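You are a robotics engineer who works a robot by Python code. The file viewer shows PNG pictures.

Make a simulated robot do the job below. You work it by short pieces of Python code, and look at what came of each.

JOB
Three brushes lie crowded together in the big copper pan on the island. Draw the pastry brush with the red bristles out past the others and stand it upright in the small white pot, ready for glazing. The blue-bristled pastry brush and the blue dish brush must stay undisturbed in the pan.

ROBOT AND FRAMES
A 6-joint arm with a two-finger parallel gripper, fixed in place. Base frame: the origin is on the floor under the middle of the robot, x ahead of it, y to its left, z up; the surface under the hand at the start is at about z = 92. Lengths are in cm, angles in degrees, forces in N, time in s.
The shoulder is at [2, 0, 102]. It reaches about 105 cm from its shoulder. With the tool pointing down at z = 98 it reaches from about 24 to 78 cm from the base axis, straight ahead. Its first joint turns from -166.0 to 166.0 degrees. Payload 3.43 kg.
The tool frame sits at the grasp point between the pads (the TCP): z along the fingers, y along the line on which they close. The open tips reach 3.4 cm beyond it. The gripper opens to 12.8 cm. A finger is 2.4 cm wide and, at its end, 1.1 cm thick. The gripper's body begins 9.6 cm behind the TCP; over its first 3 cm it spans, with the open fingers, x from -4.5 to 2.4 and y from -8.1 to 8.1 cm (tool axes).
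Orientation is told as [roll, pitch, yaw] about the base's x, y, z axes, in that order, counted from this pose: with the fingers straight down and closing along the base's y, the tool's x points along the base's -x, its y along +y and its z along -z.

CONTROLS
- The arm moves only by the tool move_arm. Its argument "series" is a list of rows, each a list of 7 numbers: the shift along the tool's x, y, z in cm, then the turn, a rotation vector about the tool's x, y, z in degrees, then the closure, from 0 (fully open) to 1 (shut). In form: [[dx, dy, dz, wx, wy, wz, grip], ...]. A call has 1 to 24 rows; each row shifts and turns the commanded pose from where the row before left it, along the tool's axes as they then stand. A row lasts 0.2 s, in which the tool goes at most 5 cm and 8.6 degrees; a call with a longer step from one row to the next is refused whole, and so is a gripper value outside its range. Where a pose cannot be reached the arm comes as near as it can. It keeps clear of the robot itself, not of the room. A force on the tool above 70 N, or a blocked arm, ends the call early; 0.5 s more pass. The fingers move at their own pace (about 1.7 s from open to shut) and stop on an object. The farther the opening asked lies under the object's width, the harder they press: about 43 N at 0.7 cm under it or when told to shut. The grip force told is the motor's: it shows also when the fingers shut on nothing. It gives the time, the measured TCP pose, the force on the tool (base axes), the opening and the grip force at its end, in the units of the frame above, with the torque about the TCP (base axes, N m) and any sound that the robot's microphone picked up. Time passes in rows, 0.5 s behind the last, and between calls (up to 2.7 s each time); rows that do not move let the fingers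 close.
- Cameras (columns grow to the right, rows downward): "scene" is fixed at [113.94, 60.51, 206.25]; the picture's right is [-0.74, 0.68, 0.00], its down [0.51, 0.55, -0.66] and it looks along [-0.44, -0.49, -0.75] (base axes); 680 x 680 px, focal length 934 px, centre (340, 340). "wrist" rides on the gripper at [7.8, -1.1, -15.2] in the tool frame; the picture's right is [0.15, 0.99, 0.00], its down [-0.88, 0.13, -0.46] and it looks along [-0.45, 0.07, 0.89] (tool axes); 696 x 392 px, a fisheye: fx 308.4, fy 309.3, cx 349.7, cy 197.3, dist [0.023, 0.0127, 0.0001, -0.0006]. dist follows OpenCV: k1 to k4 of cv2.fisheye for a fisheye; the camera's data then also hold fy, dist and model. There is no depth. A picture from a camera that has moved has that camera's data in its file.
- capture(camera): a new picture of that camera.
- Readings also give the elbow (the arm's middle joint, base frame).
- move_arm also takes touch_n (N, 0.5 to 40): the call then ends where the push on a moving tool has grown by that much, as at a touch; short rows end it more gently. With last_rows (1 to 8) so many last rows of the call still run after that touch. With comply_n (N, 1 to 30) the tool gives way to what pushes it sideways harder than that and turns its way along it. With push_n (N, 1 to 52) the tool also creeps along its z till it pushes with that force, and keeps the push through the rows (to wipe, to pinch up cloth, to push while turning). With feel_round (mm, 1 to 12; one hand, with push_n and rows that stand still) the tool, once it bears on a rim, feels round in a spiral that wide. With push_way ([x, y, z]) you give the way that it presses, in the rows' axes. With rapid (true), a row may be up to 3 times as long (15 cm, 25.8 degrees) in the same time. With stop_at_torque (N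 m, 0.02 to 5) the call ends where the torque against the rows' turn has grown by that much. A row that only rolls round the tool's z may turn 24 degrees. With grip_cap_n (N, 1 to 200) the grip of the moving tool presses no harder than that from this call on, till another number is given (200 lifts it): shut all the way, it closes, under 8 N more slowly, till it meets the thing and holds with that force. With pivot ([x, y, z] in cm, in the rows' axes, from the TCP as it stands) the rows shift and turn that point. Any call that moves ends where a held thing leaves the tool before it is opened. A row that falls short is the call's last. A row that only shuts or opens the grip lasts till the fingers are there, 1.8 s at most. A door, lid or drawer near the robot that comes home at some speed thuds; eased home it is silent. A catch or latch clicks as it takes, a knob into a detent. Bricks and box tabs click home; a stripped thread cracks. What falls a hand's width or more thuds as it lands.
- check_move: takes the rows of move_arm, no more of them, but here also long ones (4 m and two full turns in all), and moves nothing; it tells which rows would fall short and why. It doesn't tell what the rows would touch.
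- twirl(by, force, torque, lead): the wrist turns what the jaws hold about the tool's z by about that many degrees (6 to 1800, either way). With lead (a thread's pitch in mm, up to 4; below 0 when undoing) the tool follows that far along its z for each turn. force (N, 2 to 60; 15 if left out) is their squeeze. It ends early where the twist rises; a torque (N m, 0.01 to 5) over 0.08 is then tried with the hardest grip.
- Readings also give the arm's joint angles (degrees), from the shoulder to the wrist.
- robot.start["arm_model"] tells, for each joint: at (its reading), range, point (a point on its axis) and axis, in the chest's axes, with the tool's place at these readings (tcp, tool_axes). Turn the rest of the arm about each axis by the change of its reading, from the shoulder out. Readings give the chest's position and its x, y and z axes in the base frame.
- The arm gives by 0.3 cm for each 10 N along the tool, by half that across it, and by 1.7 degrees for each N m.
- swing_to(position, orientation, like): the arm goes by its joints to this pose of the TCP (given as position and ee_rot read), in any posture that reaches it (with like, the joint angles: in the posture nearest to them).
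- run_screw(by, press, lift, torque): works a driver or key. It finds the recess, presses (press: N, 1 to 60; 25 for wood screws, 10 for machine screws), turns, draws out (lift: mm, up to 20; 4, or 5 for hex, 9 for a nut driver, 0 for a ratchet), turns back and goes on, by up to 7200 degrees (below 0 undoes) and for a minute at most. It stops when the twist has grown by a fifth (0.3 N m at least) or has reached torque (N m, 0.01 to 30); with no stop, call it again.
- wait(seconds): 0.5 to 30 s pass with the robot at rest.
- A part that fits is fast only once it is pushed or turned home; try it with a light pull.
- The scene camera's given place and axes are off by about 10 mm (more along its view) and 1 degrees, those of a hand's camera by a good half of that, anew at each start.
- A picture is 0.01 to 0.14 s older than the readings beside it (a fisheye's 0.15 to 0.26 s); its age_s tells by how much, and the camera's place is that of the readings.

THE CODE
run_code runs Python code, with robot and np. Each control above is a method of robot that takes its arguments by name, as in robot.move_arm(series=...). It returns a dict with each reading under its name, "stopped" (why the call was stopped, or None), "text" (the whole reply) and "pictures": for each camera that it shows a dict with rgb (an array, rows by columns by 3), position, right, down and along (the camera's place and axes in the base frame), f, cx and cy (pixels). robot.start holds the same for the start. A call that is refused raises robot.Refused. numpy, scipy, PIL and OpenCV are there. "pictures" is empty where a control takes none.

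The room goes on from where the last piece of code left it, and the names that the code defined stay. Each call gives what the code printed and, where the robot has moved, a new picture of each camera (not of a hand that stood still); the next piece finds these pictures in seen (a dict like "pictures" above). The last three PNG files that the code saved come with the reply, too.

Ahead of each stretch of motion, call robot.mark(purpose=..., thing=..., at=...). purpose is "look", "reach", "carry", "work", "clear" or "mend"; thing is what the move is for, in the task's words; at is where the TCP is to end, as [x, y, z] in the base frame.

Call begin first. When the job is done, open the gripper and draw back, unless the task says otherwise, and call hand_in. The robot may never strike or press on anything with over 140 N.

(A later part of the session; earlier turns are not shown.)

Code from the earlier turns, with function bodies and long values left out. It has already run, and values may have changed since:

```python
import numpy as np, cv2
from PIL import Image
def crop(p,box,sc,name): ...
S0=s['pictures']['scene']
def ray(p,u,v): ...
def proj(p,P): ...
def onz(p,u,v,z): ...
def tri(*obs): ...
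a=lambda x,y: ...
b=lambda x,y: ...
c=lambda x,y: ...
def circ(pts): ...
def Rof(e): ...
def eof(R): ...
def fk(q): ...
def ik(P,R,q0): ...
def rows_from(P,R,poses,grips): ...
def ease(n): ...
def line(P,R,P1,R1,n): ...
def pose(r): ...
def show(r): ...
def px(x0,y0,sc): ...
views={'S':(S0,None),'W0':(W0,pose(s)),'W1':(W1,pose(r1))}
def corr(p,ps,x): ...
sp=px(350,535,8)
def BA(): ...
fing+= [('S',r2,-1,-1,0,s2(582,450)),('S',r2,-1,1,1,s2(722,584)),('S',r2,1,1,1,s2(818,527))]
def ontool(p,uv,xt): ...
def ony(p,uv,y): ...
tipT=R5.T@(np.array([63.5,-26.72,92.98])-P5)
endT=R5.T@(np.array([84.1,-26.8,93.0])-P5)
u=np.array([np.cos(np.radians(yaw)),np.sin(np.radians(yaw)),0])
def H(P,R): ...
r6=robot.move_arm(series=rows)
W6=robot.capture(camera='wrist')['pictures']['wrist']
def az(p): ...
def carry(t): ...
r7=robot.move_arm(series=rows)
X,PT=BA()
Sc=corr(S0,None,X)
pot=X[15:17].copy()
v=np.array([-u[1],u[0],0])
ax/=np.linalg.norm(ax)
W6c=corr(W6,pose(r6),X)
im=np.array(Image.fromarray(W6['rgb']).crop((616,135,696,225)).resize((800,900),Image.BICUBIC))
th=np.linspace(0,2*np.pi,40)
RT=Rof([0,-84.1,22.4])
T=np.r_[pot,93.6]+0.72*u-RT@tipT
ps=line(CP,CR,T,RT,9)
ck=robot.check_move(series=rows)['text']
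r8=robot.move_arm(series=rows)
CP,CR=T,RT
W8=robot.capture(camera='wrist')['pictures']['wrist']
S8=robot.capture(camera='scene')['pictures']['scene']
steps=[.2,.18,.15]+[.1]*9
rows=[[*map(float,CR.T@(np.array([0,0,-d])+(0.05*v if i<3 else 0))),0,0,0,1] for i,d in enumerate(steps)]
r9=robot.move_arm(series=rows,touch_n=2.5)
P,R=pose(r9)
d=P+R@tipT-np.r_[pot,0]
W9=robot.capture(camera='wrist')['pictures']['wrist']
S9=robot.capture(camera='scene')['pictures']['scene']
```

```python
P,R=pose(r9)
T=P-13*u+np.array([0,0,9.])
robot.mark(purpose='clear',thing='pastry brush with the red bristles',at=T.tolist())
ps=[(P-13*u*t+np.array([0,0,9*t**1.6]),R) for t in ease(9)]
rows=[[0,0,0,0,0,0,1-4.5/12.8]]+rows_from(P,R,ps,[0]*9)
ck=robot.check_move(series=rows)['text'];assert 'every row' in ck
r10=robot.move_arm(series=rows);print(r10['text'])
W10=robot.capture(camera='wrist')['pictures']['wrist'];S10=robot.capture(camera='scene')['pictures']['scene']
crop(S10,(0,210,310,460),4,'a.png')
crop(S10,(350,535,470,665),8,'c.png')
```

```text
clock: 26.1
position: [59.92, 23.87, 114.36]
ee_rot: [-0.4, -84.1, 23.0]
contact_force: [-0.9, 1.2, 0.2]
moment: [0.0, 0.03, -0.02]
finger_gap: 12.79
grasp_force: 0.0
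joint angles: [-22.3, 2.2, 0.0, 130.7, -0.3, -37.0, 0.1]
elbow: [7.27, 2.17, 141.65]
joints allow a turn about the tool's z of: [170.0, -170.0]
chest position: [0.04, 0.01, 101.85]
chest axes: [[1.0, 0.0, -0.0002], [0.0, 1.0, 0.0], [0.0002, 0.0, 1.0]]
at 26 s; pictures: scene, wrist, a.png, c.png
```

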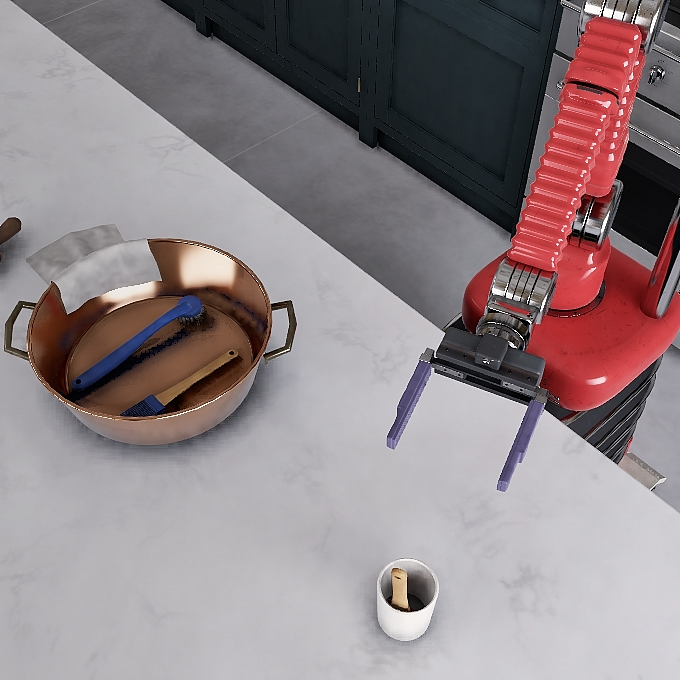

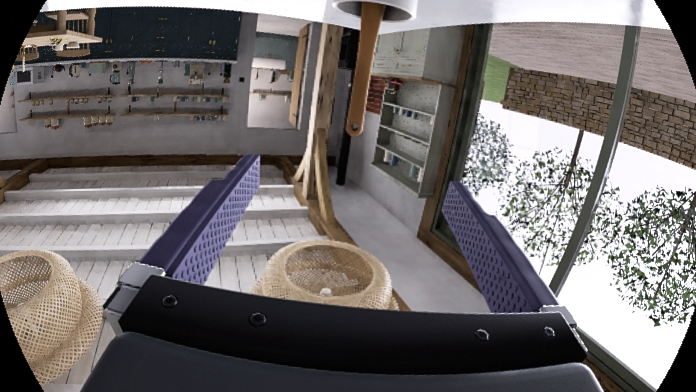

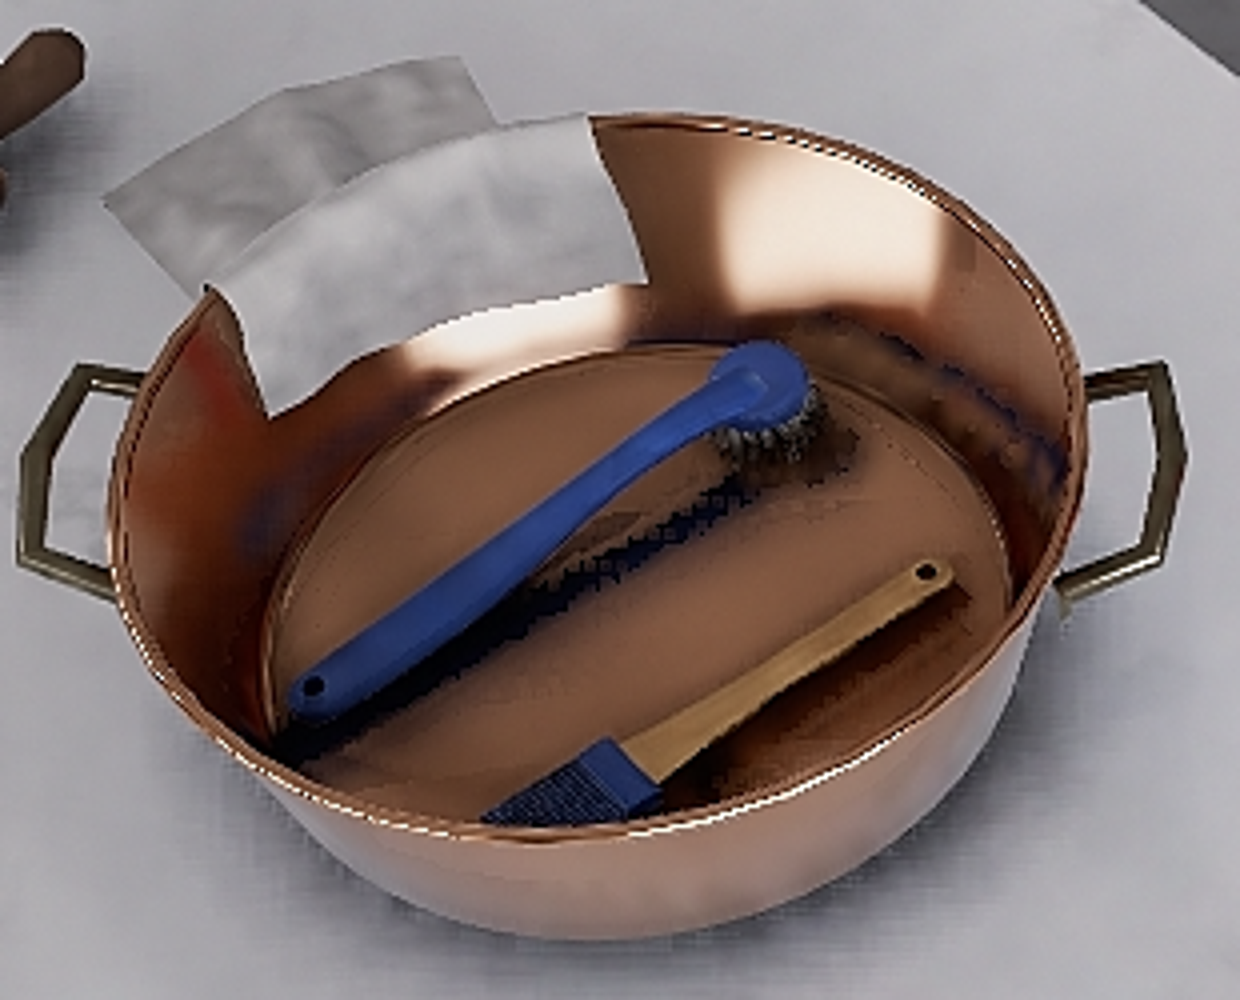

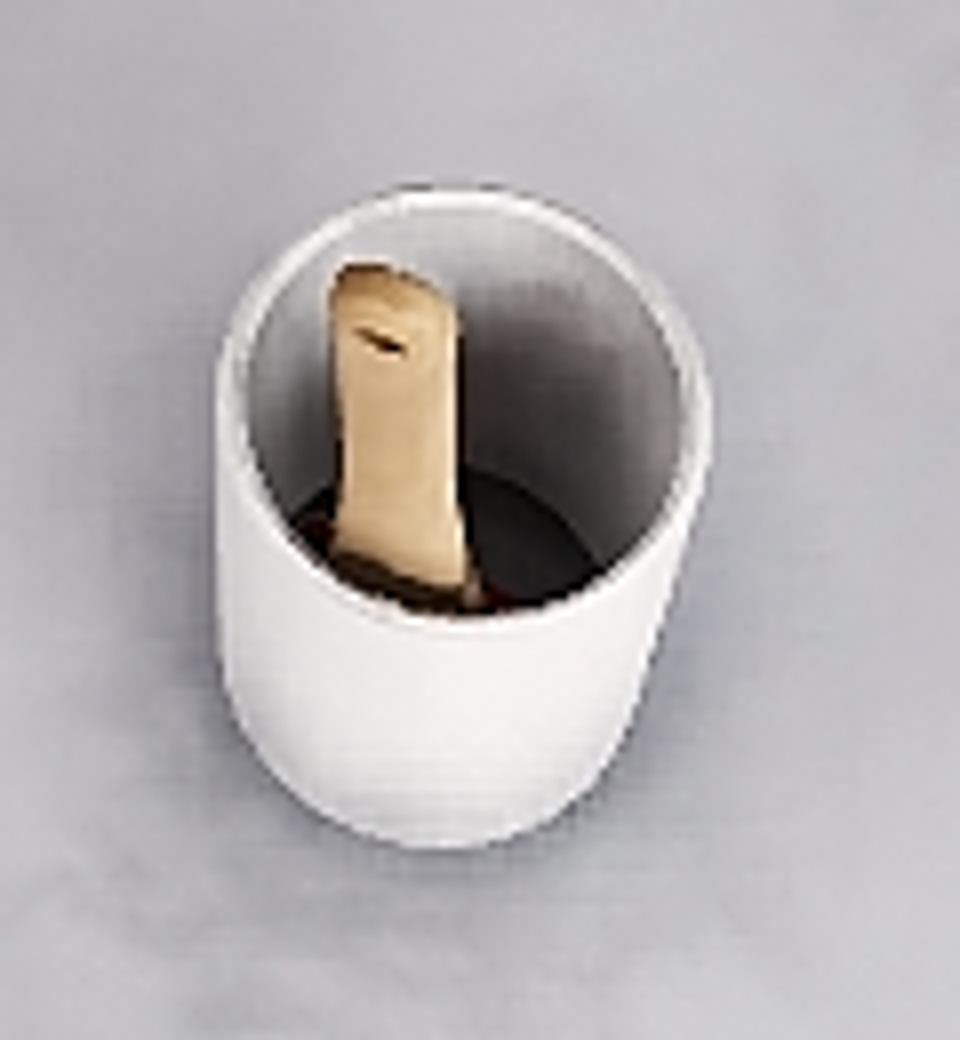

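```python
r11=robot.wait(seconds=1.5)
W11=robot.capture(camera='wrist')['pictures']['wrist'];S11=robot.capture(camera='scene')['pictures']['scene']
g=lambda p,b:cv2.cvtColor(p['rgb'][b[1]:b[3],b[0]:b[2]],cv2.COLOR_RGB2GRAY)
def shift(A,B,b,m=6):
    r=cv2.matchTemplate(g(B,(b[0]-m,b[1]-m,b[2]+m,b[3]+m)),g(A,b),cv2.TM_CCOEFF_NORMED);_,mx,_,l=cv2.minMaxLoc(r);return l[0]-m,l[1]-m,round(mx,3)
print('red since release',shift(S10,S11,(390,566,410,585)),shift(W10,W11,(347,105,364,137)))
print('dish',shift(S0,S11,(176,294,204,316)),shift(S0,S11,(72,374,90,390)),'blue',shift(S0,S11,(222,348,240,360)),shift(S0,S11,(138,394,166,410)),'pot',shift(S0,S11,(374,612,440,645)))
h,e=tri((Sc,*sp(378,339)),(corr(W11,pose(r10),X),355.5,128.5));P,R=pose(r9);d=h-(P+R@tipT)
print(h,e,'length',np.linalg.norm(d),'lean',np.degrees(np.arccos(d[2]/np.linalg.norm(d))))
crop(W11,(300,0,440,150),5,'a.png')
```

```text
red since release (0, 0, 1.0) (0, -1, 0.914)
dish (0, 0, 0.995) (0, 0, 0.998) blue (0, 0, 0.962) (0, 0, 0.896) pot (0, 0, 0.998)
[ 76.9   31.21 112.69] [0.13, 0.13] length 20.520786037356913 lean 12.828834709611499
at 28 s; pictures: scene, wrist, a.png
```

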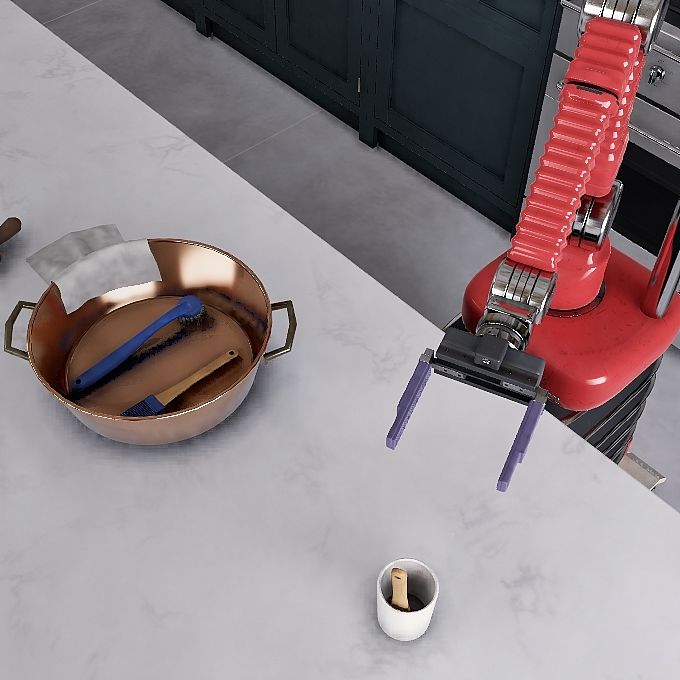

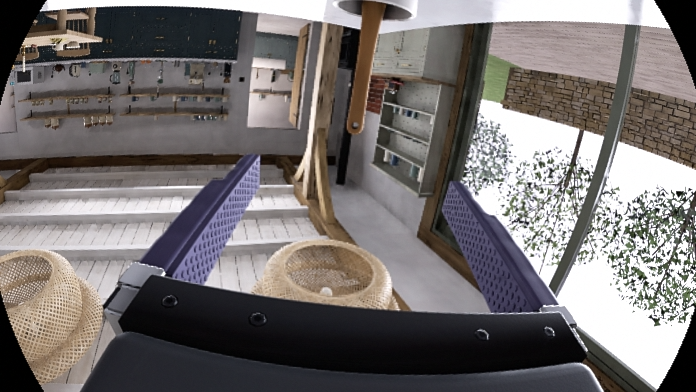

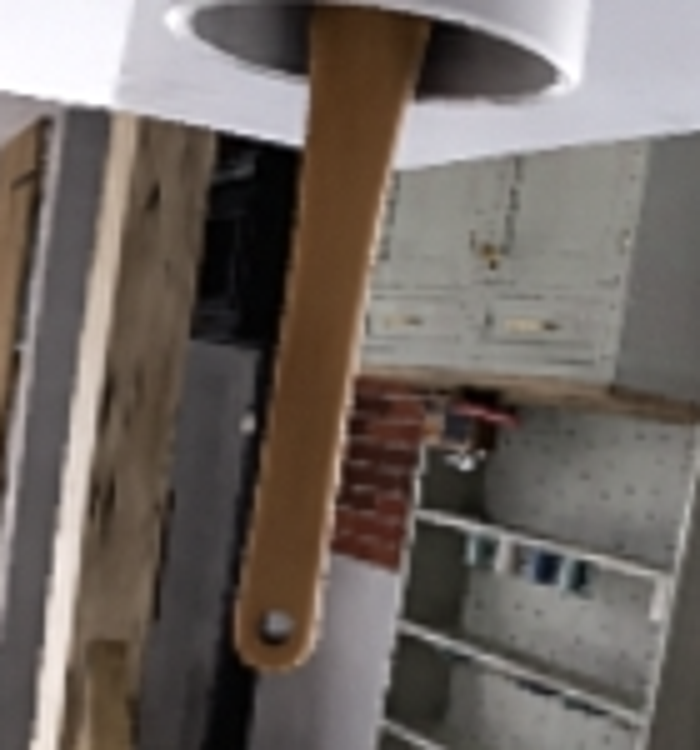

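Request:
hand_in()

```text
Handed in.
```

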